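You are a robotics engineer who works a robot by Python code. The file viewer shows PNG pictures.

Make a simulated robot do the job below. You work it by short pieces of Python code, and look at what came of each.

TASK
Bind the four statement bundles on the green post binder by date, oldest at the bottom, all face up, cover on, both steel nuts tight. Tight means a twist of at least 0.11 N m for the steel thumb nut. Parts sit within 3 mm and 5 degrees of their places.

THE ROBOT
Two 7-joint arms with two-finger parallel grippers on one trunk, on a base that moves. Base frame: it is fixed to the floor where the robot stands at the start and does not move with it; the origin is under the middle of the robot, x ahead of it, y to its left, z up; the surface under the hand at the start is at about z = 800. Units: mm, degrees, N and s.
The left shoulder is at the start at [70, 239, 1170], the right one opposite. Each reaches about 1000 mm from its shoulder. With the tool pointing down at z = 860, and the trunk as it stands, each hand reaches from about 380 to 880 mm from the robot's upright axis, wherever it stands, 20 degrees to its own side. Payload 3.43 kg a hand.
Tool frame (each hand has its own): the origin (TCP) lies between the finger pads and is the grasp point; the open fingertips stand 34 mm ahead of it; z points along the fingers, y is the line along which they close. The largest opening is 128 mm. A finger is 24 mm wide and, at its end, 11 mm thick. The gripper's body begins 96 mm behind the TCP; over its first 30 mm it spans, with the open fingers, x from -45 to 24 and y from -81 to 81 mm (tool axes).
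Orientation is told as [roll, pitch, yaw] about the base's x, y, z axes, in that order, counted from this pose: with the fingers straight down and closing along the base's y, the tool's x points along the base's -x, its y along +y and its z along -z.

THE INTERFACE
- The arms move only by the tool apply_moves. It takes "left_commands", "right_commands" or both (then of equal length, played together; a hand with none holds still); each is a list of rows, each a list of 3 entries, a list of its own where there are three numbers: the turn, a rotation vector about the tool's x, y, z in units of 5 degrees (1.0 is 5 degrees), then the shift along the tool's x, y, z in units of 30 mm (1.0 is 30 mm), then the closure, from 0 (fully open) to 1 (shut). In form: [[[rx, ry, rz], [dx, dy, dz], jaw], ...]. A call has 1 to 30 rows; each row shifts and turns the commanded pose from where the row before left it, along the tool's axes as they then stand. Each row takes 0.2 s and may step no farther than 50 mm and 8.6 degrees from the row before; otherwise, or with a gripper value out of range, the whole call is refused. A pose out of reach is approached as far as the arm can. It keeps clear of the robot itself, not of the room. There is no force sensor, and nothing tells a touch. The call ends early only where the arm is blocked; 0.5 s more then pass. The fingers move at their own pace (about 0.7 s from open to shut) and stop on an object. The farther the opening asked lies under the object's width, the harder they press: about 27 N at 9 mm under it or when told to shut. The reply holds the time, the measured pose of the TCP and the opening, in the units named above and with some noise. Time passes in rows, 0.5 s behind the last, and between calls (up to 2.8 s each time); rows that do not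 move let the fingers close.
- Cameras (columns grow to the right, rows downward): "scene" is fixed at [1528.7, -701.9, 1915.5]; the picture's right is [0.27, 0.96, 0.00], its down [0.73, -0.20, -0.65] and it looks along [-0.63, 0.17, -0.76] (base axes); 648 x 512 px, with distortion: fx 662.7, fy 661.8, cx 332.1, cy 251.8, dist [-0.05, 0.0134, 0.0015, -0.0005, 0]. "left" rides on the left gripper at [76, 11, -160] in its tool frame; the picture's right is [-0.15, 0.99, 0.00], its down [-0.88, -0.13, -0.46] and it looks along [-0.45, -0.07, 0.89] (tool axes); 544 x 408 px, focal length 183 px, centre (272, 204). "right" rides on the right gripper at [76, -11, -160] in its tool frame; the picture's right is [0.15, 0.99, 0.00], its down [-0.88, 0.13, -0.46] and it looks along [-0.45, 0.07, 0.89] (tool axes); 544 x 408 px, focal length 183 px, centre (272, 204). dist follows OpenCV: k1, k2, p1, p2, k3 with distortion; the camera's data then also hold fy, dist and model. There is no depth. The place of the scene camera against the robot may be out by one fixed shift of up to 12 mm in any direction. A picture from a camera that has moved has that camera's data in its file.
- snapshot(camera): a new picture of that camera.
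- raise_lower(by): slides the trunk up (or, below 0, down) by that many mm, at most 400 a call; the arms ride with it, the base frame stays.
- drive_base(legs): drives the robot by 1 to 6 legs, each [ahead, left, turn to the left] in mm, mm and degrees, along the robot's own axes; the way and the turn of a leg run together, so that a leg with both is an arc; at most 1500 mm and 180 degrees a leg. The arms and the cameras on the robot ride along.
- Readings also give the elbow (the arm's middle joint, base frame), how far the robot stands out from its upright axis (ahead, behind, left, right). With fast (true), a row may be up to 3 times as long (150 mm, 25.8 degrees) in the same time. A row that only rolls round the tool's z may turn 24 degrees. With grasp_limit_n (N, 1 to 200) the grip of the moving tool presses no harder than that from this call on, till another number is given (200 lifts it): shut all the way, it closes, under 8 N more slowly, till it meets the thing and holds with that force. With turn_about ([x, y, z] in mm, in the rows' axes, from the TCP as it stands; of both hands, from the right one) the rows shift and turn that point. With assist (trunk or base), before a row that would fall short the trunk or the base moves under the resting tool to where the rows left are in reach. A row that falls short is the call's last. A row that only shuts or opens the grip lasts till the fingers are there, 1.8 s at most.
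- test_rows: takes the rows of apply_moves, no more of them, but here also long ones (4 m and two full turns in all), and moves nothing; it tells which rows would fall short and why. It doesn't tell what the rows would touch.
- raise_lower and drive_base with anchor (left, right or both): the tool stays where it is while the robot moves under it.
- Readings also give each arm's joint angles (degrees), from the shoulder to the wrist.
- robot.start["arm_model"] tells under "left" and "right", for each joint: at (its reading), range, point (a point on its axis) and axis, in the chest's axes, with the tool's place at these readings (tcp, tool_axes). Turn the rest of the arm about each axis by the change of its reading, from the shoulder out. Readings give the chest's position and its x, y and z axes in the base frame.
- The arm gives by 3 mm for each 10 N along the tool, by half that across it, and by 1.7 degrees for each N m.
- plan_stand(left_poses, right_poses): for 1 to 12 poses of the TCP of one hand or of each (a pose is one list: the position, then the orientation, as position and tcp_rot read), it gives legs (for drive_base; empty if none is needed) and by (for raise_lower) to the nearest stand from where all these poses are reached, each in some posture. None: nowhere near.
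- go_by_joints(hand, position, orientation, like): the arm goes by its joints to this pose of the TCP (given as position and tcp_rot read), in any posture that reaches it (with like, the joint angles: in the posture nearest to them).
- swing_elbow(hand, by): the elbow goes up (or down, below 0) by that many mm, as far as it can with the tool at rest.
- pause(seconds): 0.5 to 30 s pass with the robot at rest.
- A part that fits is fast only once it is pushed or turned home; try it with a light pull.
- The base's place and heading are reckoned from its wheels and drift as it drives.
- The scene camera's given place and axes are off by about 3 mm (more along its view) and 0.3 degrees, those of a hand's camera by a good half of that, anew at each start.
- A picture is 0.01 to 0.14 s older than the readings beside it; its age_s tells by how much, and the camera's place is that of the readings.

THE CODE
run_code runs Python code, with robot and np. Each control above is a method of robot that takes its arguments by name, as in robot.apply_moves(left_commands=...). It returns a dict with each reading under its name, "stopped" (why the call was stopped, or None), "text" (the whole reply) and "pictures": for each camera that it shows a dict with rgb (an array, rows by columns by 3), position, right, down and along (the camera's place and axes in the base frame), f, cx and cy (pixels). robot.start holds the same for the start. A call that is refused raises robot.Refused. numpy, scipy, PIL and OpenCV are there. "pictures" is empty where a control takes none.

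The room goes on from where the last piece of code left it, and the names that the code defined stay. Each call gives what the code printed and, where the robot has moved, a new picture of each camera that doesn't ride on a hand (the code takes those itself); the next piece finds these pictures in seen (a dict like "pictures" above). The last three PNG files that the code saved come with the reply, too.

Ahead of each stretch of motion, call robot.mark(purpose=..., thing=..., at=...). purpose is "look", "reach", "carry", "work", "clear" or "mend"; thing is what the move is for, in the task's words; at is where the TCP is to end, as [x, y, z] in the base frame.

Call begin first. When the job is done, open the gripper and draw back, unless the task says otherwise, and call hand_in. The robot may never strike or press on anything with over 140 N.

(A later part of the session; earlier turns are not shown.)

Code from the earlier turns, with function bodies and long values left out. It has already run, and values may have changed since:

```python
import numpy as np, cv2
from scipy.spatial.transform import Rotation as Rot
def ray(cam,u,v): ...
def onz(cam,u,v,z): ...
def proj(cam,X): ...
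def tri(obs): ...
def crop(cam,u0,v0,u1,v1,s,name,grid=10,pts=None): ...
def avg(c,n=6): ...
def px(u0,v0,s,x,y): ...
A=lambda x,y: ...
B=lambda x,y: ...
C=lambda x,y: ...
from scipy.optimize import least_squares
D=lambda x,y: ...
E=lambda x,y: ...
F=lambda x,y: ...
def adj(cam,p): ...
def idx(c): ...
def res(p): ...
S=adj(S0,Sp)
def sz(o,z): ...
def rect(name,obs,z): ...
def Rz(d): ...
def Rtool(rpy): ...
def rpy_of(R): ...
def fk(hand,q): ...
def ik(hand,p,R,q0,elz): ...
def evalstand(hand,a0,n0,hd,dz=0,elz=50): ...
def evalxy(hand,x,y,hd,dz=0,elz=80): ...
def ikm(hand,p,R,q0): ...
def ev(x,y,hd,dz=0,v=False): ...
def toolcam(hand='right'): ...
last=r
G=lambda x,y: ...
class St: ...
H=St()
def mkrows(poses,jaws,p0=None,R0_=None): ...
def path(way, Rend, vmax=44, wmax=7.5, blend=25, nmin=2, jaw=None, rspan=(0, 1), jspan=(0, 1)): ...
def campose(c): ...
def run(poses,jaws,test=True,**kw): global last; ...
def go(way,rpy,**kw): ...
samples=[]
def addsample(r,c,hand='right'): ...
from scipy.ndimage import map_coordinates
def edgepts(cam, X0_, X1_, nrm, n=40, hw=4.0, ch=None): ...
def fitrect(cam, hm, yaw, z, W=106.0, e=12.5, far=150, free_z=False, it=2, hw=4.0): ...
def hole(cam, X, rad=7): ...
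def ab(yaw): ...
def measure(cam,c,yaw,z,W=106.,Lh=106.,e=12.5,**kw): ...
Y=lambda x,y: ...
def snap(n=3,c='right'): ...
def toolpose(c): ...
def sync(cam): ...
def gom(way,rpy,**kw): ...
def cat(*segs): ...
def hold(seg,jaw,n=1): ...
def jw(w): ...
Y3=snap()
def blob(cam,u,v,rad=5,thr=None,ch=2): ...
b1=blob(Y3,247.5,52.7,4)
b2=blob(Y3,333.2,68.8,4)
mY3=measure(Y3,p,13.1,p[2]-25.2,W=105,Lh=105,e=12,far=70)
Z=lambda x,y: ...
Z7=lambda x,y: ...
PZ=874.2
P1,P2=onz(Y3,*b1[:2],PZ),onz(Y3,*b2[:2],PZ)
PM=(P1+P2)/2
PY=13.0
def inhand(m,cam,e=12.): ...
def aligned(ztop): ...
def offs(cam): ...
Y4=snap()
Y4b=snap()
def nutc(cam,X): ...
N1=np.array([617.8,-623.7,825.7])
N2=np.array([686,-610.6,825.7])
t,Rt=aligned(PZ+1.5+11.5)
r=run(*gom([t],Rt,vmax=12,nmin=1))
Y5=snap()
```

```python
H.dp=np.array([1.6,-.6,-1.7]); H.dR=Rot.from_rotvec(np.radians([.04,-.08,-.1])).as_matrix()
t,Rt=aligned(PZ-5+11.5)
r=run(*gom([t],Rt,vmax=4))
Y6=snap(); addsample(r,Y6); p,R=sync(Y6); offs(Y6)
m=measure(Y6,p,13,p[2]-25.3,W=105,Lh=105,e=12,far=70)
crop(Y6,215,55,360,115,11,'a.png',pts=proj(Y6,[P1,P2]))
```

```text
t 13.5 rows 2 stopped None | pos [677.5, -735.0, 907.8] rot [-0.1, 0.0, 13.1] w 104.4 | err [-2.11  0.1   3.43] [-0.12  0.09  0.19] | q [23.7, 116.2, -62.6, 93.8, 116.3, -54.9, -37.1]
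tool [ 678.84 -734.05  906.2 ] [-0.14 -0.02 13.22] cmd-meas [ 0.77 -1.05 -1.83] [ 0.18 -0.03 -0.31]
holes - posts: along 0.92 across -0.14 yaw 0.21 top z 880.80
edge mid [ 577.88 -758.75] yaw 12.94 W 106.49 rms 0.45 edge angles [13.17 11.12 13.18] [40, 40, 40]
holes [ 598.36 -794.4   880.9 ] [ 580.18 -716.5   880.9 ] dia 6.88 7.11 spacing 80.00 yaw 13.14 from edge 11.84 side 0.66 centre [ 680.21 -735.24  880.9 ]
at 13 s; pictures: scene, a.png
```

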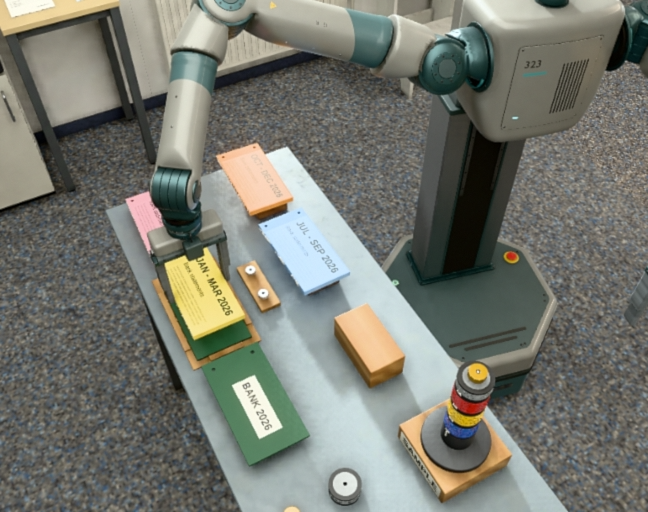

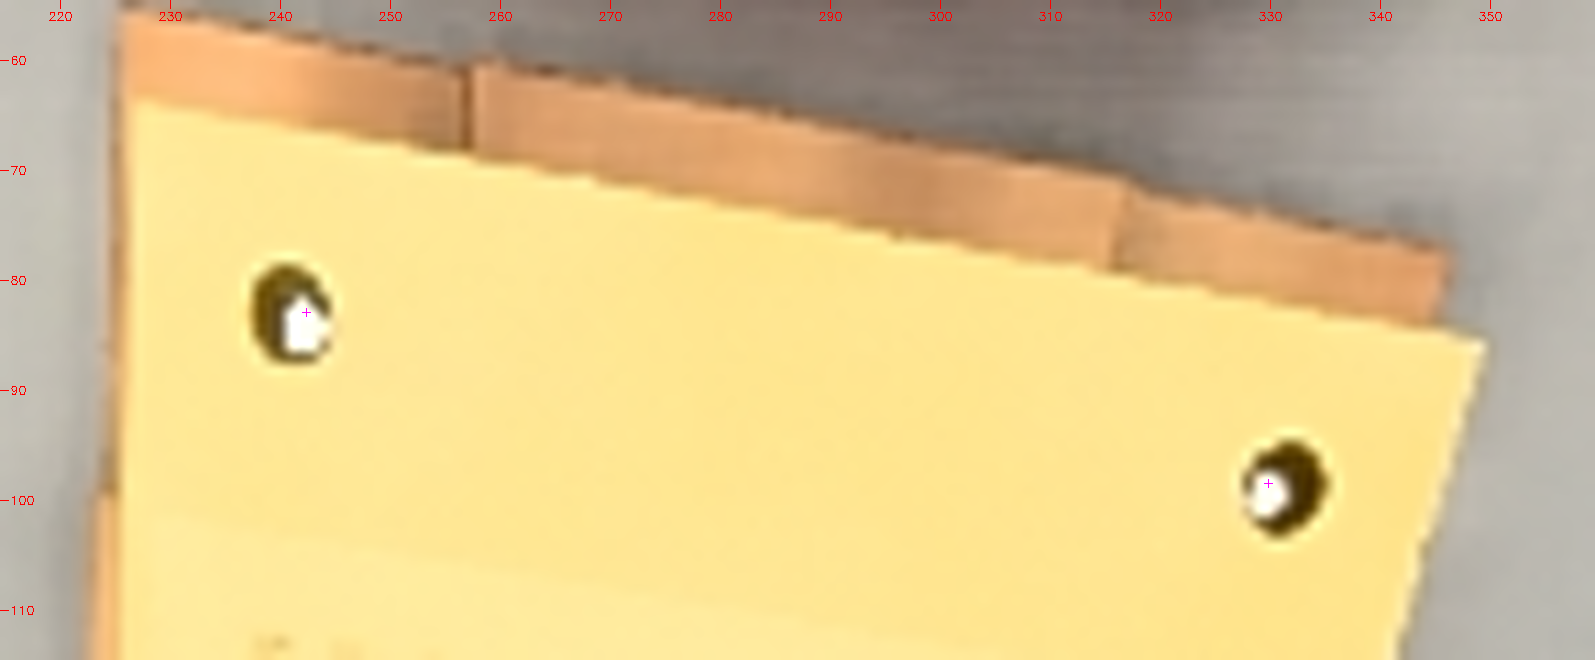

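```python
def feat(c):
    n=nutc(c,N1); hb=hole(c,np.array([545.3,-571.2,874.2]),rad=7)[0]
    print(n,hb)
for c in (Y3,Y4,Y5,Y6): feat(c)
print(blob(Y6,242.3,84,3,thr=200),blob(Y6,329.8,99.4,3,thr=200),proj(Y6,[P1,P2]))
print(robot.snapshot(camera='left')['pictures']['left']['position'])
print(np.array([s[0] for s in samples]))
```

```text
[ 618.26 -623.99  825.7 ] [ 547.31 -572.43  874.2 ]
[ 618.13 -624.11  825.7 ] [ 546.79 -572.62  874.2 ]
[ 617.83 -623.9   825.7 ] [ 546.83 -572.81  874.2 ]
[ 619.01 -623.71  825.7 ] [ 547.86 -572.6   874.2 ]
(np.float64(242.1799818731596), np.float64(84.31068140295947), np.float64(3.582159584215095)) (np.float64(329.74079399266265), np.float64(99.49527846866764), np.float64(2.7783114908082074)) [[242.35  82.84]
 [329.78  98.37]]
[ 974.9   30.7 1207.9]
[[  75.78  -10.71 -161.37]
 [  75.8   -12.01 -161.56]
 [  75.4   -13.31 -160.79]
 [  75.35  -12.47 -161.46]
 [  75.93  -11.49 -159.81]
 [  76.71  -12.41 -160.75]
 [  74.79  -11.29 -158.48]
 [  74.32  -10.81 -158.88]]
at 13 s; pictures: none, as the robot has not moved
```

```python
tgt=H.p+[0,0,(809+11.5)-880.8]
r=run(*path([tgt],H.R,vmax=12))
Y7=snap(); addsample(r,Y7); p,R=sync(Y7); offs(Y7)
feat(Y7)
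crop(Y7,190,30,390,250,7,'a.png',pts=proj(Y7,[P1,P2]),grid=20)
crop(avg('scene',4),140,240,280,380,9,'b.png')
```

```text
t 15.4 rows 8 stopped None | pos [677.3, -733.9, 850.0] rot [-0.2, 0.1, 13.1] w 104.4 | err [-2.31  1.2   5.93] [-0.22  0.19  0.19] | q [22.7, 111.3, -66.1, 92.3, 113.5, -49.7, -35.8]
tool [ 677.55 -736.61  848.71] [-0.23  0.11 13.18] cmd-meas [ 2.06  1.51 -4.64] [ 0.29 -0.13 -0.27]
holes - posts: along -0.97 across -2.33 yaw 0.17 top z 823.52
code15:48: RuntimeWarning: Mean of empty slice.
  u,v=U[m].mean(),V[m].mean()
numpy/_core/_methods.py:144: RuntimeWarning: invalid value encountered in scalar divide
  ret = ret.dtype.type(ret / rcount)
numpy/_core/fromnumeric.py:3860: RuntimeWarning: Mean of empty slice.
  return _methods._mean(a, axis=axis, dtype=dtype,
numpy/_core/_methods.py:136: RuntimeWarning: invalid value encountered in divide
  ret = um.true_divide(
Traceback (most recent call last):
  File "code25", line 5, in <module>
    feat(Y7)
    ~~~~^^^^
  File "code24", line 3, in feat
    n=nutc(c,N1); hb=hole(c,np.array([545.3,-571.2,874.2]),rad=7)[0]
                     ~~~~^^^^^^^^^^^^^^^^^^^^^^^^^^^^^^^^^^^^^^^^
  File "code15", line 47, in hole
    thr=.45*np.percentile(d[rr<2],25); m=(d>max(thr,14))&(rr<rad-.8)
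            ~~~~~~~~~~~~~^^^^^^^^^^^^
IndexError: index -1 is out of bounds for axis 0 with size 0
at 15 s; pictures: scene
```

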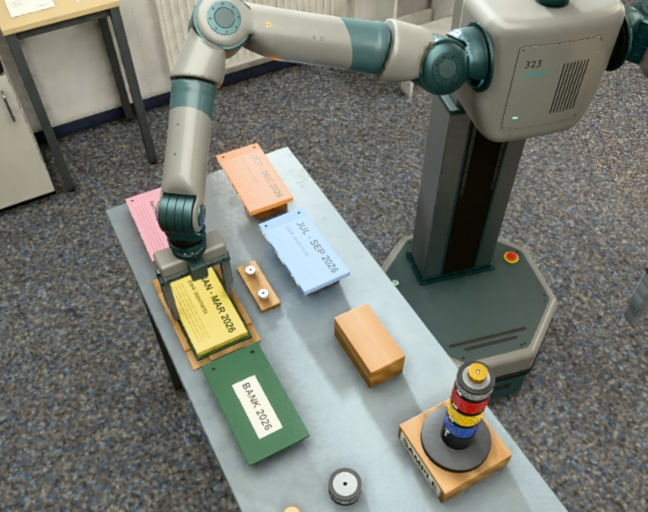

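```python
print(nutc(Y7,N1))
crop(Y7,190,30,390,250,7,'a.png',pts=proj(Y7,[P1,P2]),grid=20)
crop(avg('scene',4),140,240,280,380,9,'b.png')
m=measure(Y7,p,13,p[2]-25.3,W=105,Lh=105,e=12,far=70,hw=3)
```

```text
[ 617.75 -625.71  825.7 ]
edge mid [ 576.24 -760.7 ] yaw 13.17 W 105.01 rms 0.18 edge angles [13.13 12.97 13.52] [40, 40, 40]
holes [ 596.89 -797.48  823.41] [ 578.55 -717.94  823.41] dia 8.09 8.33 spacing 81.63 yaw 12.98 from edge 11.86 side 0.30 centre [ 678.48 -736.77  823.41]
at 15 s; pictures: a.png, b.png
```

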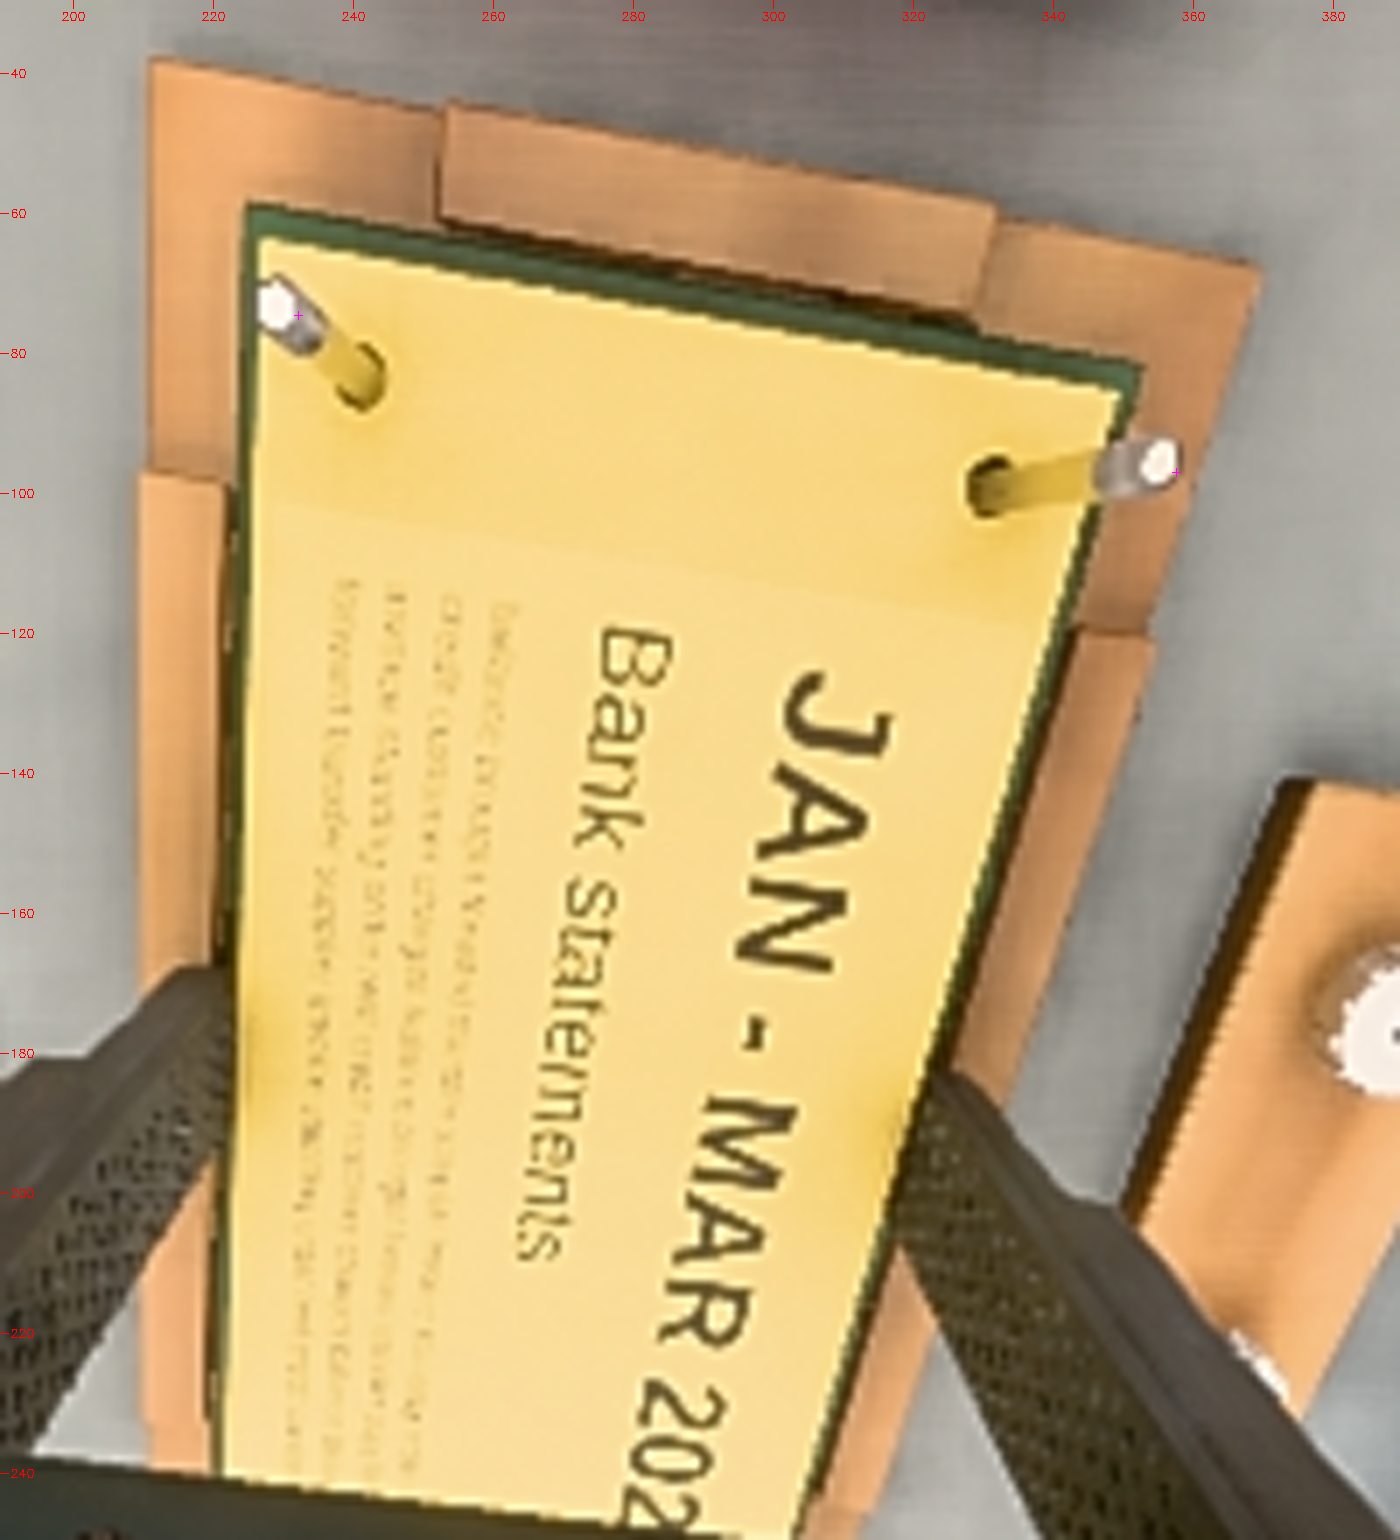

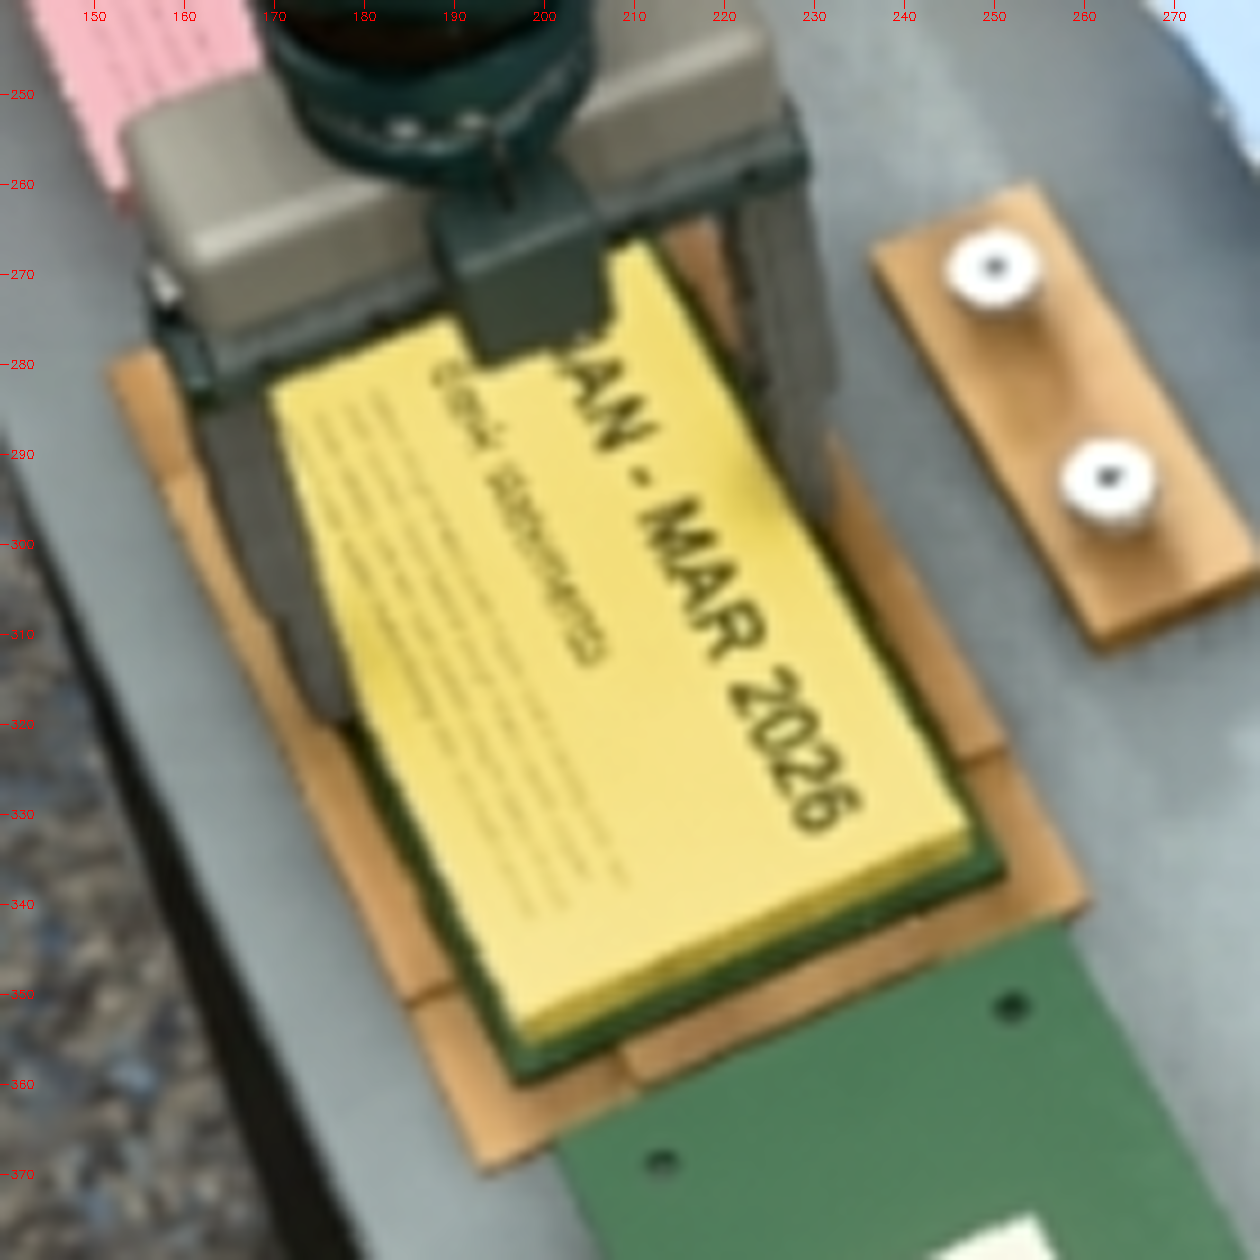

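```python
def refine(cam,uv1,uv2,w=1.):
    # put the camera where the two post tips say it is
    def f(q):
        c=adj(cam,q); return np.r_[(proj(c,[P1,P2])-[uv1[:2],uv2[:2]]).ravel()/.15,q[:3]/1.0,q[3:]/.1]
    s=least_squares(f,np.zeros(6)); print('cam fix',s.x,'res',s.fun[:4]*.15); return adj(cam,s.x)
t1=blob(Y7,228.5,72.8,4.5,thr=215);t2=blob(Y7,355,95.2,4.5,thr=215);print(t1,t2)
q1,q2=onz(Y7,*t1[:2],PZ),onz(Y7,*t2[:2],PZ);print(q1,q2,np.linalg.norm(q1-q2))
Y7r=refine(Y7,t1,t2); print(toolpose(Y7r)[0]); offs(Y7r)
W7=lambda x,y:(Y7r,)+px(190,30,7,x,y)
for z in (808,810,812):
    print(z,'Y7',np.linalg.norm(onz(Y7r,*W7(244,202)[1:],z)-onz(Y7r,*W7(1142,366)[1:],z)),'Y3',np.linalg.norm(onz(Y3,*Z(238,144)[1:],z)-onz(Y3,*Z(1402,366)[1:],z)),
      'jig',np.linalg.norm(onz(Y7r,*W7(148,56)[1:],z-6)-onz(Y7r,*W7(1263,266)[1:],z-6)),np.linalg.norm(onz(Y3,*Z7(347,78)[1:],z-6)-onz(Y3,*Z(1552,233)[1:],z-6)))
print(tri([W7(244,202),Z(238,144),G(256,127)]),tri([W7(1142,366),Z(1402,366),G(551,93)]))
# scene: yellow's corner heights
S7=lambda x,y:(S,)+px(140,240,9,x,y)
for z in (817,820,823): print(z,sz(S7(523,1022),z),sz(S7(970,827),z))
print('expected xy in scene map',np.array([593.5,-756.35,0])+ab(13)[0]*198+np.array([[-52.5],[52.5]])*ab(13)[1])
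```

```text
(np.float64(229.00531723670713), np.float64(73.37827301569428), np.float64(5.034423967782644)) (np.float64(355.179603902228), np.float64(95.60259419941501), np.float64(4.268868817851167))
[ 597.43 -796.26  874.2 ] [ 579.23 -718.23  874.2 ] 80.12594299495817
cam fix [-0.05  1.73 -0.29  0.03 -0.   -0.09] res [ 0.03 -0.07 -0.01  0.08]
[ 677.55 -734.91  848.44]
holes - posts: along -0.59 across -0.51 yaw 0.08 top z 823.23
808 Y7 117.5264662887437 Y3 117.72114670077097 jig 145.21476199902344 144.72784156560283
810 Y7 116.35767227385784 Y3 116.86186825769964 jig 143.81244728004745 143.69407126870567
812 Y7 115.1888782589721 Y3 116.00258981462842 jig 142.41013256107124 142.66030097180848
(array([ 583.64, -816.47,  808.49]), [0.246561763379861, 0.4574974785780385, 0.6947225984113798]) (array([ 557.42, -702.19,  808.72]), [0.258752650939051, 0.35329662659899724, 0.5047954575970259])
817 [ 798.19 -761.82  817.  ] [ 774.05 -659.4   817.  ]
820 [ 800.18 -761.65  820.  ] [ 776.12 -659.5   820.  ]
823 [ 802.18 -761.47  823.  ] [ 778.18 -659.61  823.  ]
expected xy in scene map [[ 798.24 -762.96    0.  ]
 [ 774.62 -660.66    0.  ]]
at 15 s; pictures: none, as the robot has not moved
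```

```python
robot.mark(purpose='clear',thing='JAN-MAR 2026 statement bundle',at=[678,-734,900])
r=run([(H.p+[0,0,2.],H.R)],[0.0])
Y8=snap(); addsample(r,Y8); p,R=sync(Y8)
def tips(cam,rad=4.5,thr=215,zt=None):
    uv=proj(cam,[P1,P2]); out=[]
    im=cv2.GaussianBlur(cam['rgb'].astype(float).min(-1),(0,0),1.0)
    for u,v in uv:
        u0,v0=int(round(u))-5,int(round(v))-5; w=im[v0:v0+11,u0:u0+11]; j,i=np.unravel_index(w.argmax(),w.shape)
        out.append(blob(cam,u0+i,v0+j,rad,thr=thr))
    print('tips',np.array(out).ravel(),'pred',uv.ravel()); return out
t1,t2=tips(Y8); Y8r=refine(Y8,t1,t2); print(toolpose(Y8r)[0])
m=measure(Y8r,p,13,823.2,W=105,Lh=105,e=12,far=70,hw=3)
crop(Y8,190,30,390,250,7,'a.png',grid=20)
crop(avg('scene',4),140,240,280,380,9,'b.png')
```

```text
t 16.2 rows 1 stopped None | pos [677.4, -733.7, 849.6] rot [0.3, -0.1, 13.1] w 127.4 | err [-2.21  1.4   3.53] [ 0.28 -0.01  0.19] | q [23.0, 111.2, -66.3, 91.9, 114.3, -50.1, -36.5]
tool [ 676.91 -734.49  848.73] [ 0.3  -0.2  13.08] cmd-meas [ 2.71 -0.61 -2.66] [-0.3   0.05 -0.17]
tips [228.82  72.72   5.04 355.52  95.34   4.17] pred [228.24  74.4  354.19  96.81]
cam fix [ 0.87 -0.18 -0.38 -0.01 -0.02 -0.  ] res [ 0.    0.   -0.01  0.  ]
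[ 677.83 -734.69  848.37]
edge mid [ 576.4  -758.73] yaw 13.03 W 105.11 rms 0.20 edge angles [13.02 12.64 13.43] [40, 40, 40]
holes [ 596.94 -795.39  823.2 ] [ 578.72 -715.85  823.2 ] dia 8.08 8.37 spacing 81.60 yaw 12.90 from edge 11.83 side 0.46 centre [ 678.7  -735.06  823.2 ]
at 16 s; pictures: scene, a.png, b.png
```

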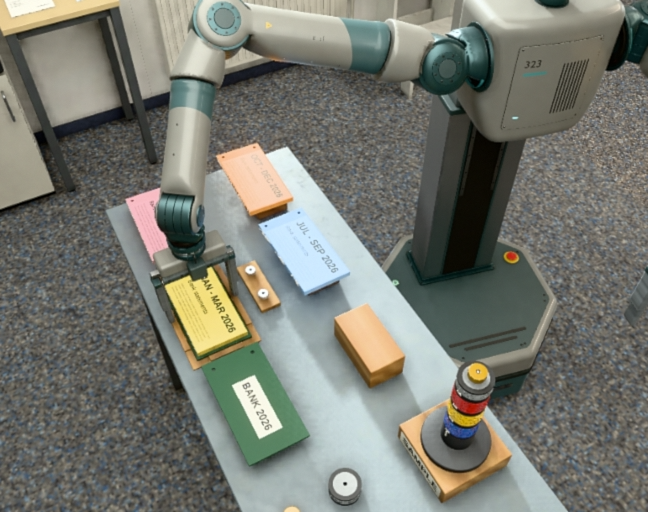

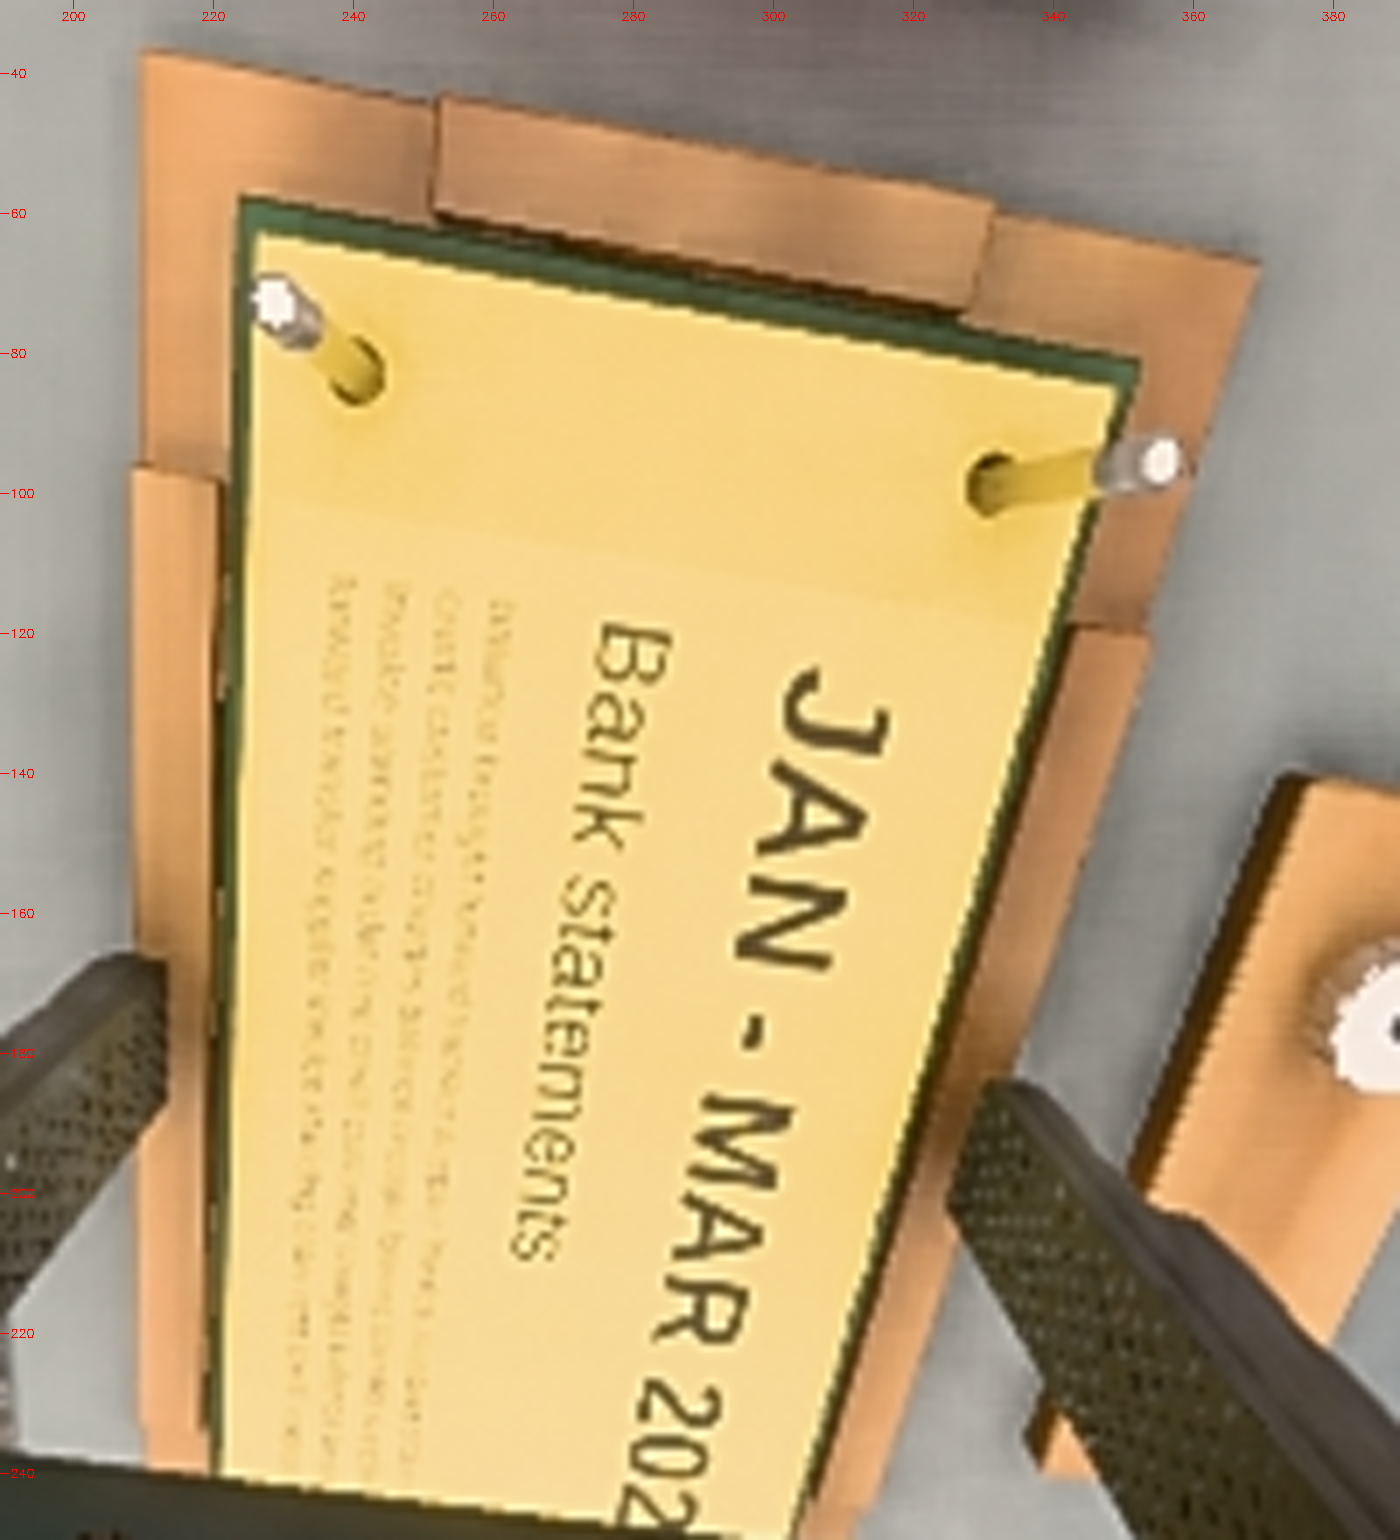

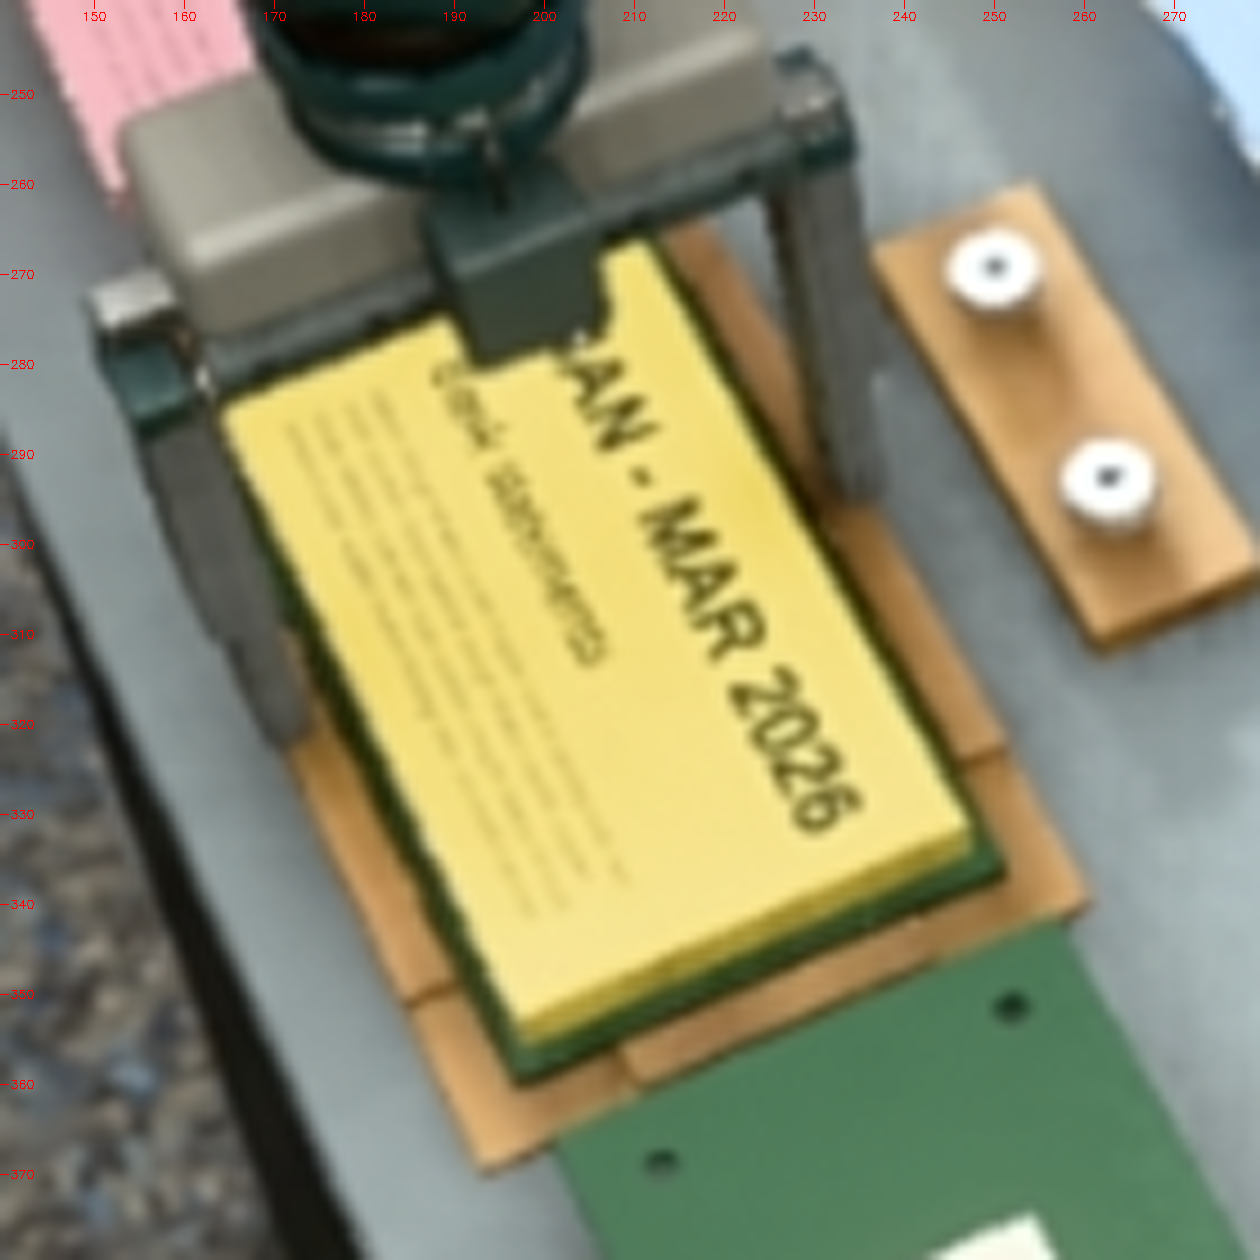

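```python
k1=onz(Y4,*px(0,0,3,705,72),839);k2=onz(Y4,*px(0,0,3,1018,137),839); a,b=ab(11.7); print(k1,k2,np.linalg.norm(k1-k2),(k1+k2)/2-a*105)
DP0=np.array([1.7,-.4,-2.2]); DR0=Rot.from_rotvec(np.radians([.03,-.02,-.14])).as_matrix()
H.dp,H.dR=DP0.copy(),DR0.copy()
c=np.array([435.7,-792.0,839.]); st_=H.p-H.dp
robot.mark(purpose='reach',thing='APR-JUN 2026 statement bundle',at=[436,-792,864])
s=gom([st_+[0,0,78],c+[0,0,87],c+[0,0,48]],[0,0,11.7],blend=30,rspan=(.15,.9))
print(np.array([q[0] for q in s[0]]))
r=run(*s)
K1=snap(); addsample(r,K1); p,R=sync(K1)
mK=measure(K1,c,11.7,839,W=105,Lh=105,e=12)
crop(K1,140,30,400,260,6,'a.png',grid=20,pts=mK['uv'])
```

```text
[ 549.45 -821.32  839.  ] [ 527.52 -719.75  839.  ] 103.90291684622107 [ 435.66 -791.83  839.  ]
[[ 679.61 -735.1   855.52]
 [ 679.6  -735.11  883.85]
 [ 673.28 -736.6   918.55]
 [ 638.17 -744.91  924.01]
 [ 597.71 -754.48  923.98]
 [ 557.25 -764.05  923.93]
 [ 516.79 -773.62  923.89]
 [ 476.34 -783.19  923.83]
 [ 442.67 -791.15  917.19]
 [ 437.53 -792.37  894.11]
 [ 437.4  -792.4   884.8 ]]
t 18.9 rows 11 stopped None | pos [434.5, -792.3, 888.4] rot [0.1, 0.0, 11.8] w 127.4 | err [-2.9  0.1  3.6] [0.07 0.03 0.24] | q [46.9, 127.3, -99.8, 87.1, 125.6, -50.2, -68.0]
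tool [ 434.05 -792.81  888.41] [ 0.15 -0.06 11.78] cmd-meas [ 3.35  0.41 -3.61] [-0.13  0.01 -0.22]
edge mid [ 331.36 -812.05] yaw 11.48 W 105.08 rms 0.15 edge angles [11.45 11.45 11.5 ] [40, 80, 80]
holes [ 351.11 -848.9   839.  ] [ 335.03 -770.53  839.  ] dia 6.1 6.43 spacing 80.01 yaw 11.59 from edge 11.94 side -0.04 centre [ 434.26 -791.15  839.  ]
at 19 s; pictures: scene, a.png
```

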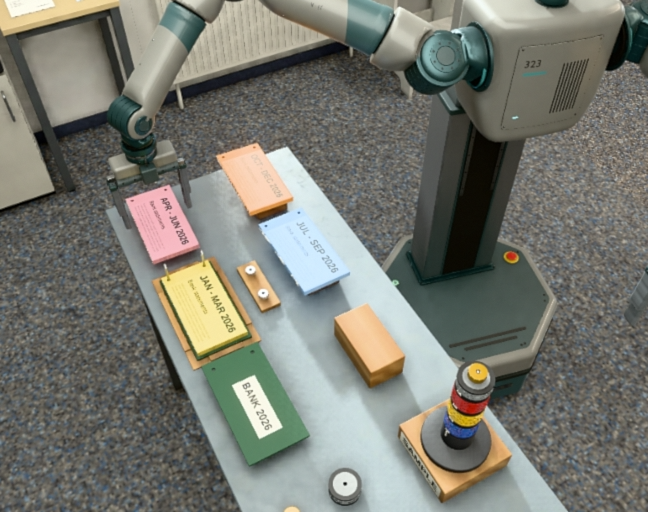

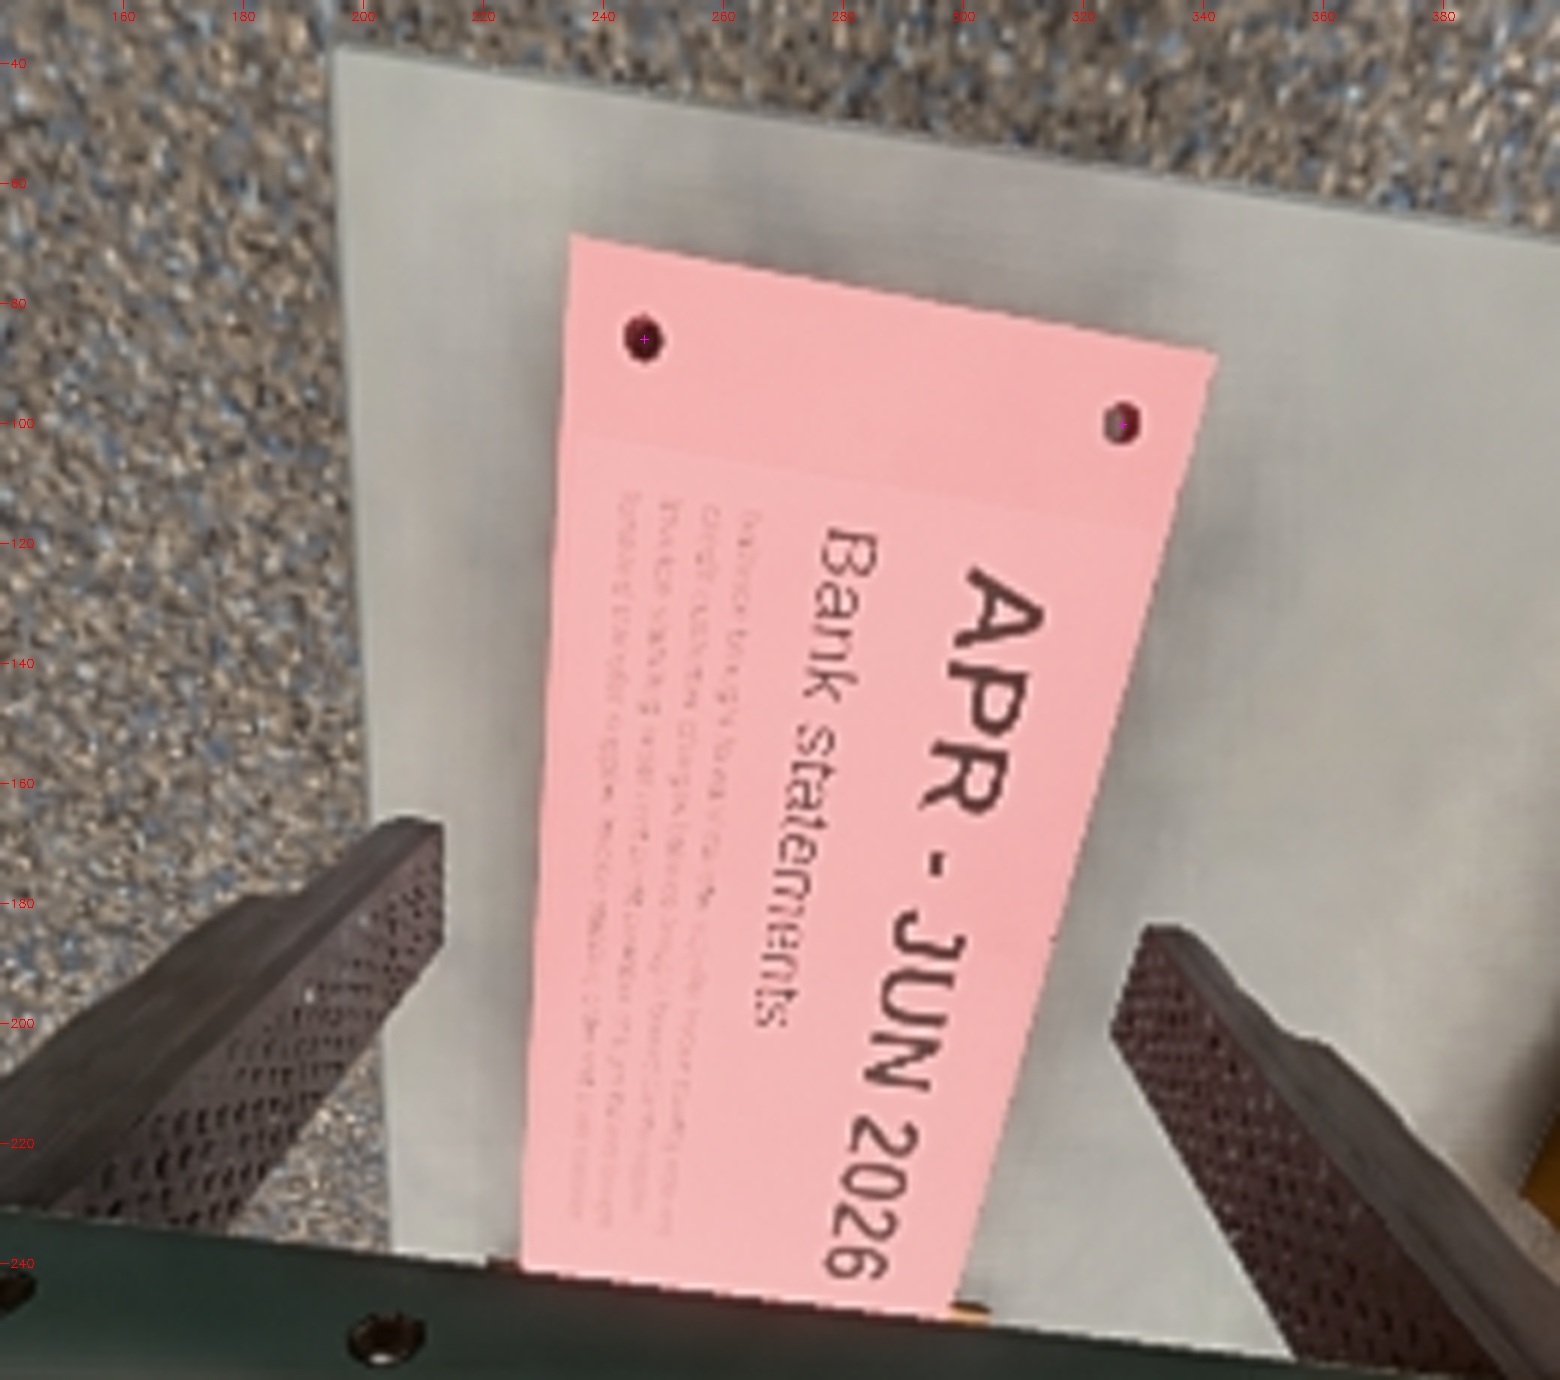

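```python
def grip(m,depth=9.,pre=116,**kw):
    g=m['c'].copy(); g[2]+=34-depth
    H.dR=Rot.from_rotvec(.5*(Rot.from_matrix(H.dR).as_rotvec()+Rot.from_matrix(DR0).as_rotvec())).as_matrix()
    s=gom([g],[0,0,m['yaw']],vmax=14,jaw=jw(pre))
    r=run(*cat(s,hold(s,1.0)),**kw)
    c=snap(); addsample(r,c); p,R=sync(c); return c,p
def measz(cam,c,yaw,z,Wtrue=105.,**kw):
    m=measure(cam,c,yaw,z,W=Wtrue,**kw); sp=np.linalg.norm(m['h'][1]-m['h'][0])
    k=.7*(Wtrue+.05)/m['W']+.3*80/sp; z2=cam['position'][2]-(cam['position'][2]-z)*k; print('top z',z2)
    return measure(cam,m['c'],m['yaw'],z2,W=Wtrue,**kw)
K2,p=grip(mK)
mK2=measz(K2,p,11.5,839,Lh=105,e=12,far=70); inhand(mK2,K2)
crop(K2,180,50,380,250,6,'a.png',grid=20)
```

```text
t 20.8 rows 3 stopped None | pos [436.4, -789.2, 863.3] rot [0.1, 0.0, 11.3] w 104.2 | err [-1.22  1.55  2.91] [ 0.15 -0.    0.  ] | q [48.1, 125.5, -102.7, 87.0, 125.0, -47.7, -66.9]
tool [ 435.55 -789.57  863.04] [ 0.07  0.06 11.4 ] cmd-meas [ 2.06 -1.18 -2.65] [-0.11 -0.08 -0.11]
edge mid [ 332.99 -810.8 ] yaw 11.51 W 104.54 rms 0.14 edge angles [11.5  11.75 11.3 ] [40, 40, 40]
holes [ 352.57 -847.44  839.  ] [ 336.72 -769.41  839.  ] dia 6.41 6.54 spacing 79.63 yaw 11.48 from edge 11.89 side 0.00 centre [ 435.88 -789.84  839.  ]
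top z 838.1090025858318
edge mid [ 332.84 -810.77] yaw 11.52 W 105.05 rms 0.14 edge angles [11.5  11.76 11.32] [40, 40, 40]
holes [ 352.51 -847.59  838.11] [ 336.59 -769.18  838.11] dia 6.44 6.57 spacing 80.01 yaw 11.48 from edge 11.95 side 0.00 centre [ 435.73 -789.8   838.11]
holes in hand [92.87 -0.49 25.02] dyaw 0.11694895183282839
at 21 s; pictures: scene, a.png
```

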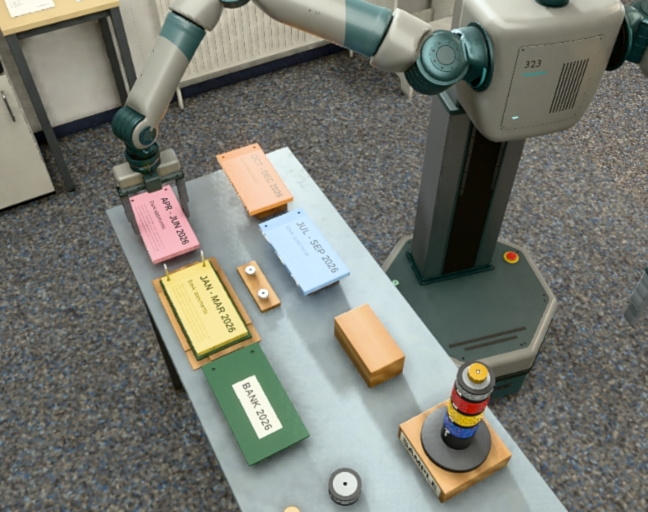

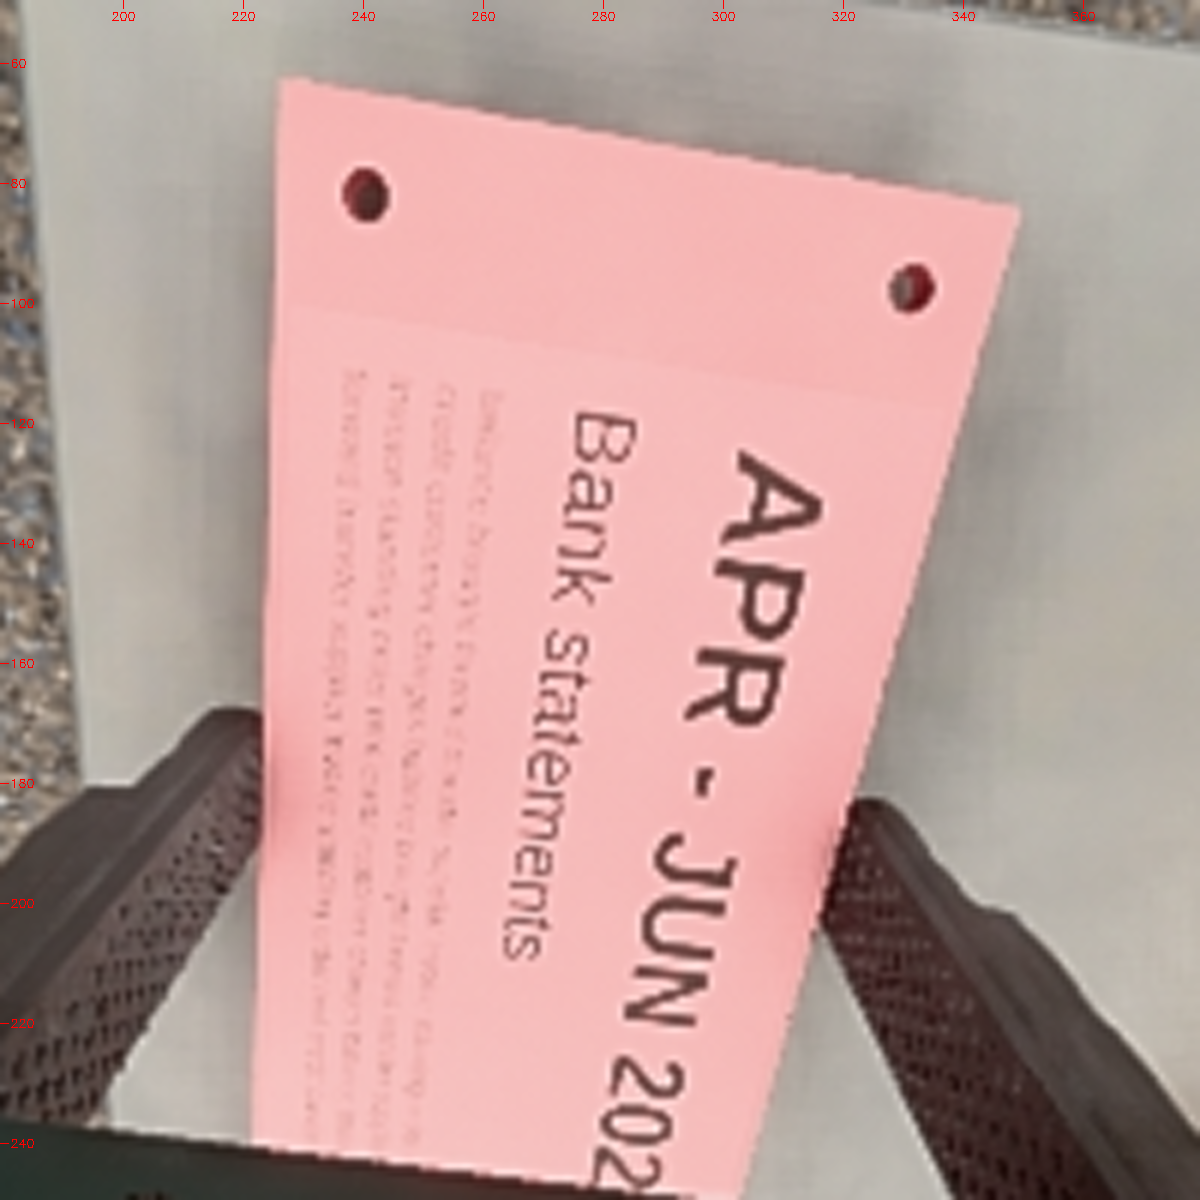

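```python
DPB=np.array([1.5,-.5,-2.0]); TK=12.
def carry(lift_to=935,gap=4.,tk=TK,**kw):
    st_=H.p-H.dp; H.dp,H.dR=DPB.copy(),DR0.copy()
    t,Rt=aligned(PZ+gap+tk)
    s=gom([[st_[0],st_[1],lift_to],[t[0],t[1],max(lift_to-3,t[2]+14)],t],Rt,blend=20,vmax=40,rspan=(.15,.9),**kw)
    print(np.array([q[0] for q in s[0]])[[0,1,2,-4,-3,-2,-1]])
    return run(*s)
NREF=nutc(Y3,N1)
def lineup(name='a.png'):
    c=snap(4); addsample(last,c); d=NREF-nutc(c,N1); print('nut says camera is off by',d)
    c2=adj(c,np.r_[d,0,0,0]); sync(c2); offs(c2)
    crop(c,215,55,360,115,11,name,pts=proj(c2,[P1,P2])); return c,c2
robot.mark(purpose='carry',thing='APR-JUN 2026 statement bundle',at=[679,-734,860])
r=carry()
K3,K3r=lineup()
p,R=toolpose(K3r); m=measz(K3r,p,13,p[2]-25,Lh=105,e=12,far=70,hw=3)
```

```text
[[ 437.55 -790.66  869.14]
 [ 437.34 -790.42  895.39]
 [ 441.25 -789.16  929.22]
 [ 625.29 -747.24  930.68]
 [ 662.36 -738.8   930.08]
 [ 679.1  -734.99  920.8 ]
 [ 680.26 -734.73  913.22]]
t 23.7 rows 11 stopped None | pos [678.9, -733.5, 916.1] rot [0.0, 0.0, 12.8] w 104.2 | err [-1.36  1.23  2.88] [-0.02  0.03  0.06] | q [22.1, 117.4, -61.2, 93.8, 118.1, -55.2, -37.7]
nut says camera is off by [-1.31 -1.31  0.  ]
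tool [ 679.2  -734.57  916.95] [-0.12 -0.06 12.81] cmd-meas [ 1.06 -0.15 -3.73] [ 0.13  0.06 -0.07]
holes - posts: along 0.38 across -0.37 yaw -0.07 top z 891.84
edge mid [ 577.16 -758.48] yaw 12.96 W 105.10 rms 0.14 edge angles [12.94 12.95 13.01] [40, 40, 40]
holes [ 597.72 -794.82  891.95] [ 579.86 -716.83  891.95] dia 7.26 7.01 spacing 80.01 yaw 12.90 from edge 11.92 side -0.02 centre [ 679.49 -734.93  891.95]
top z 892.0163260444798
edge mid [ 577.18 -758.48] yaw 12.96 W 105.06 rms 0.14 edge angles [12.94 12.95 13.01] [40, 40, 40]
holes [ 597.72 -794.81  892.02] [ 579.87 -716.85  892.02] dia 7.26 7.0 spacing 79.98 yaw 12.90 from edge 11.92 side -0.02 centre [ 679.5  -734.93  892.02]
at 24 s; pictures: scene, a.png
```

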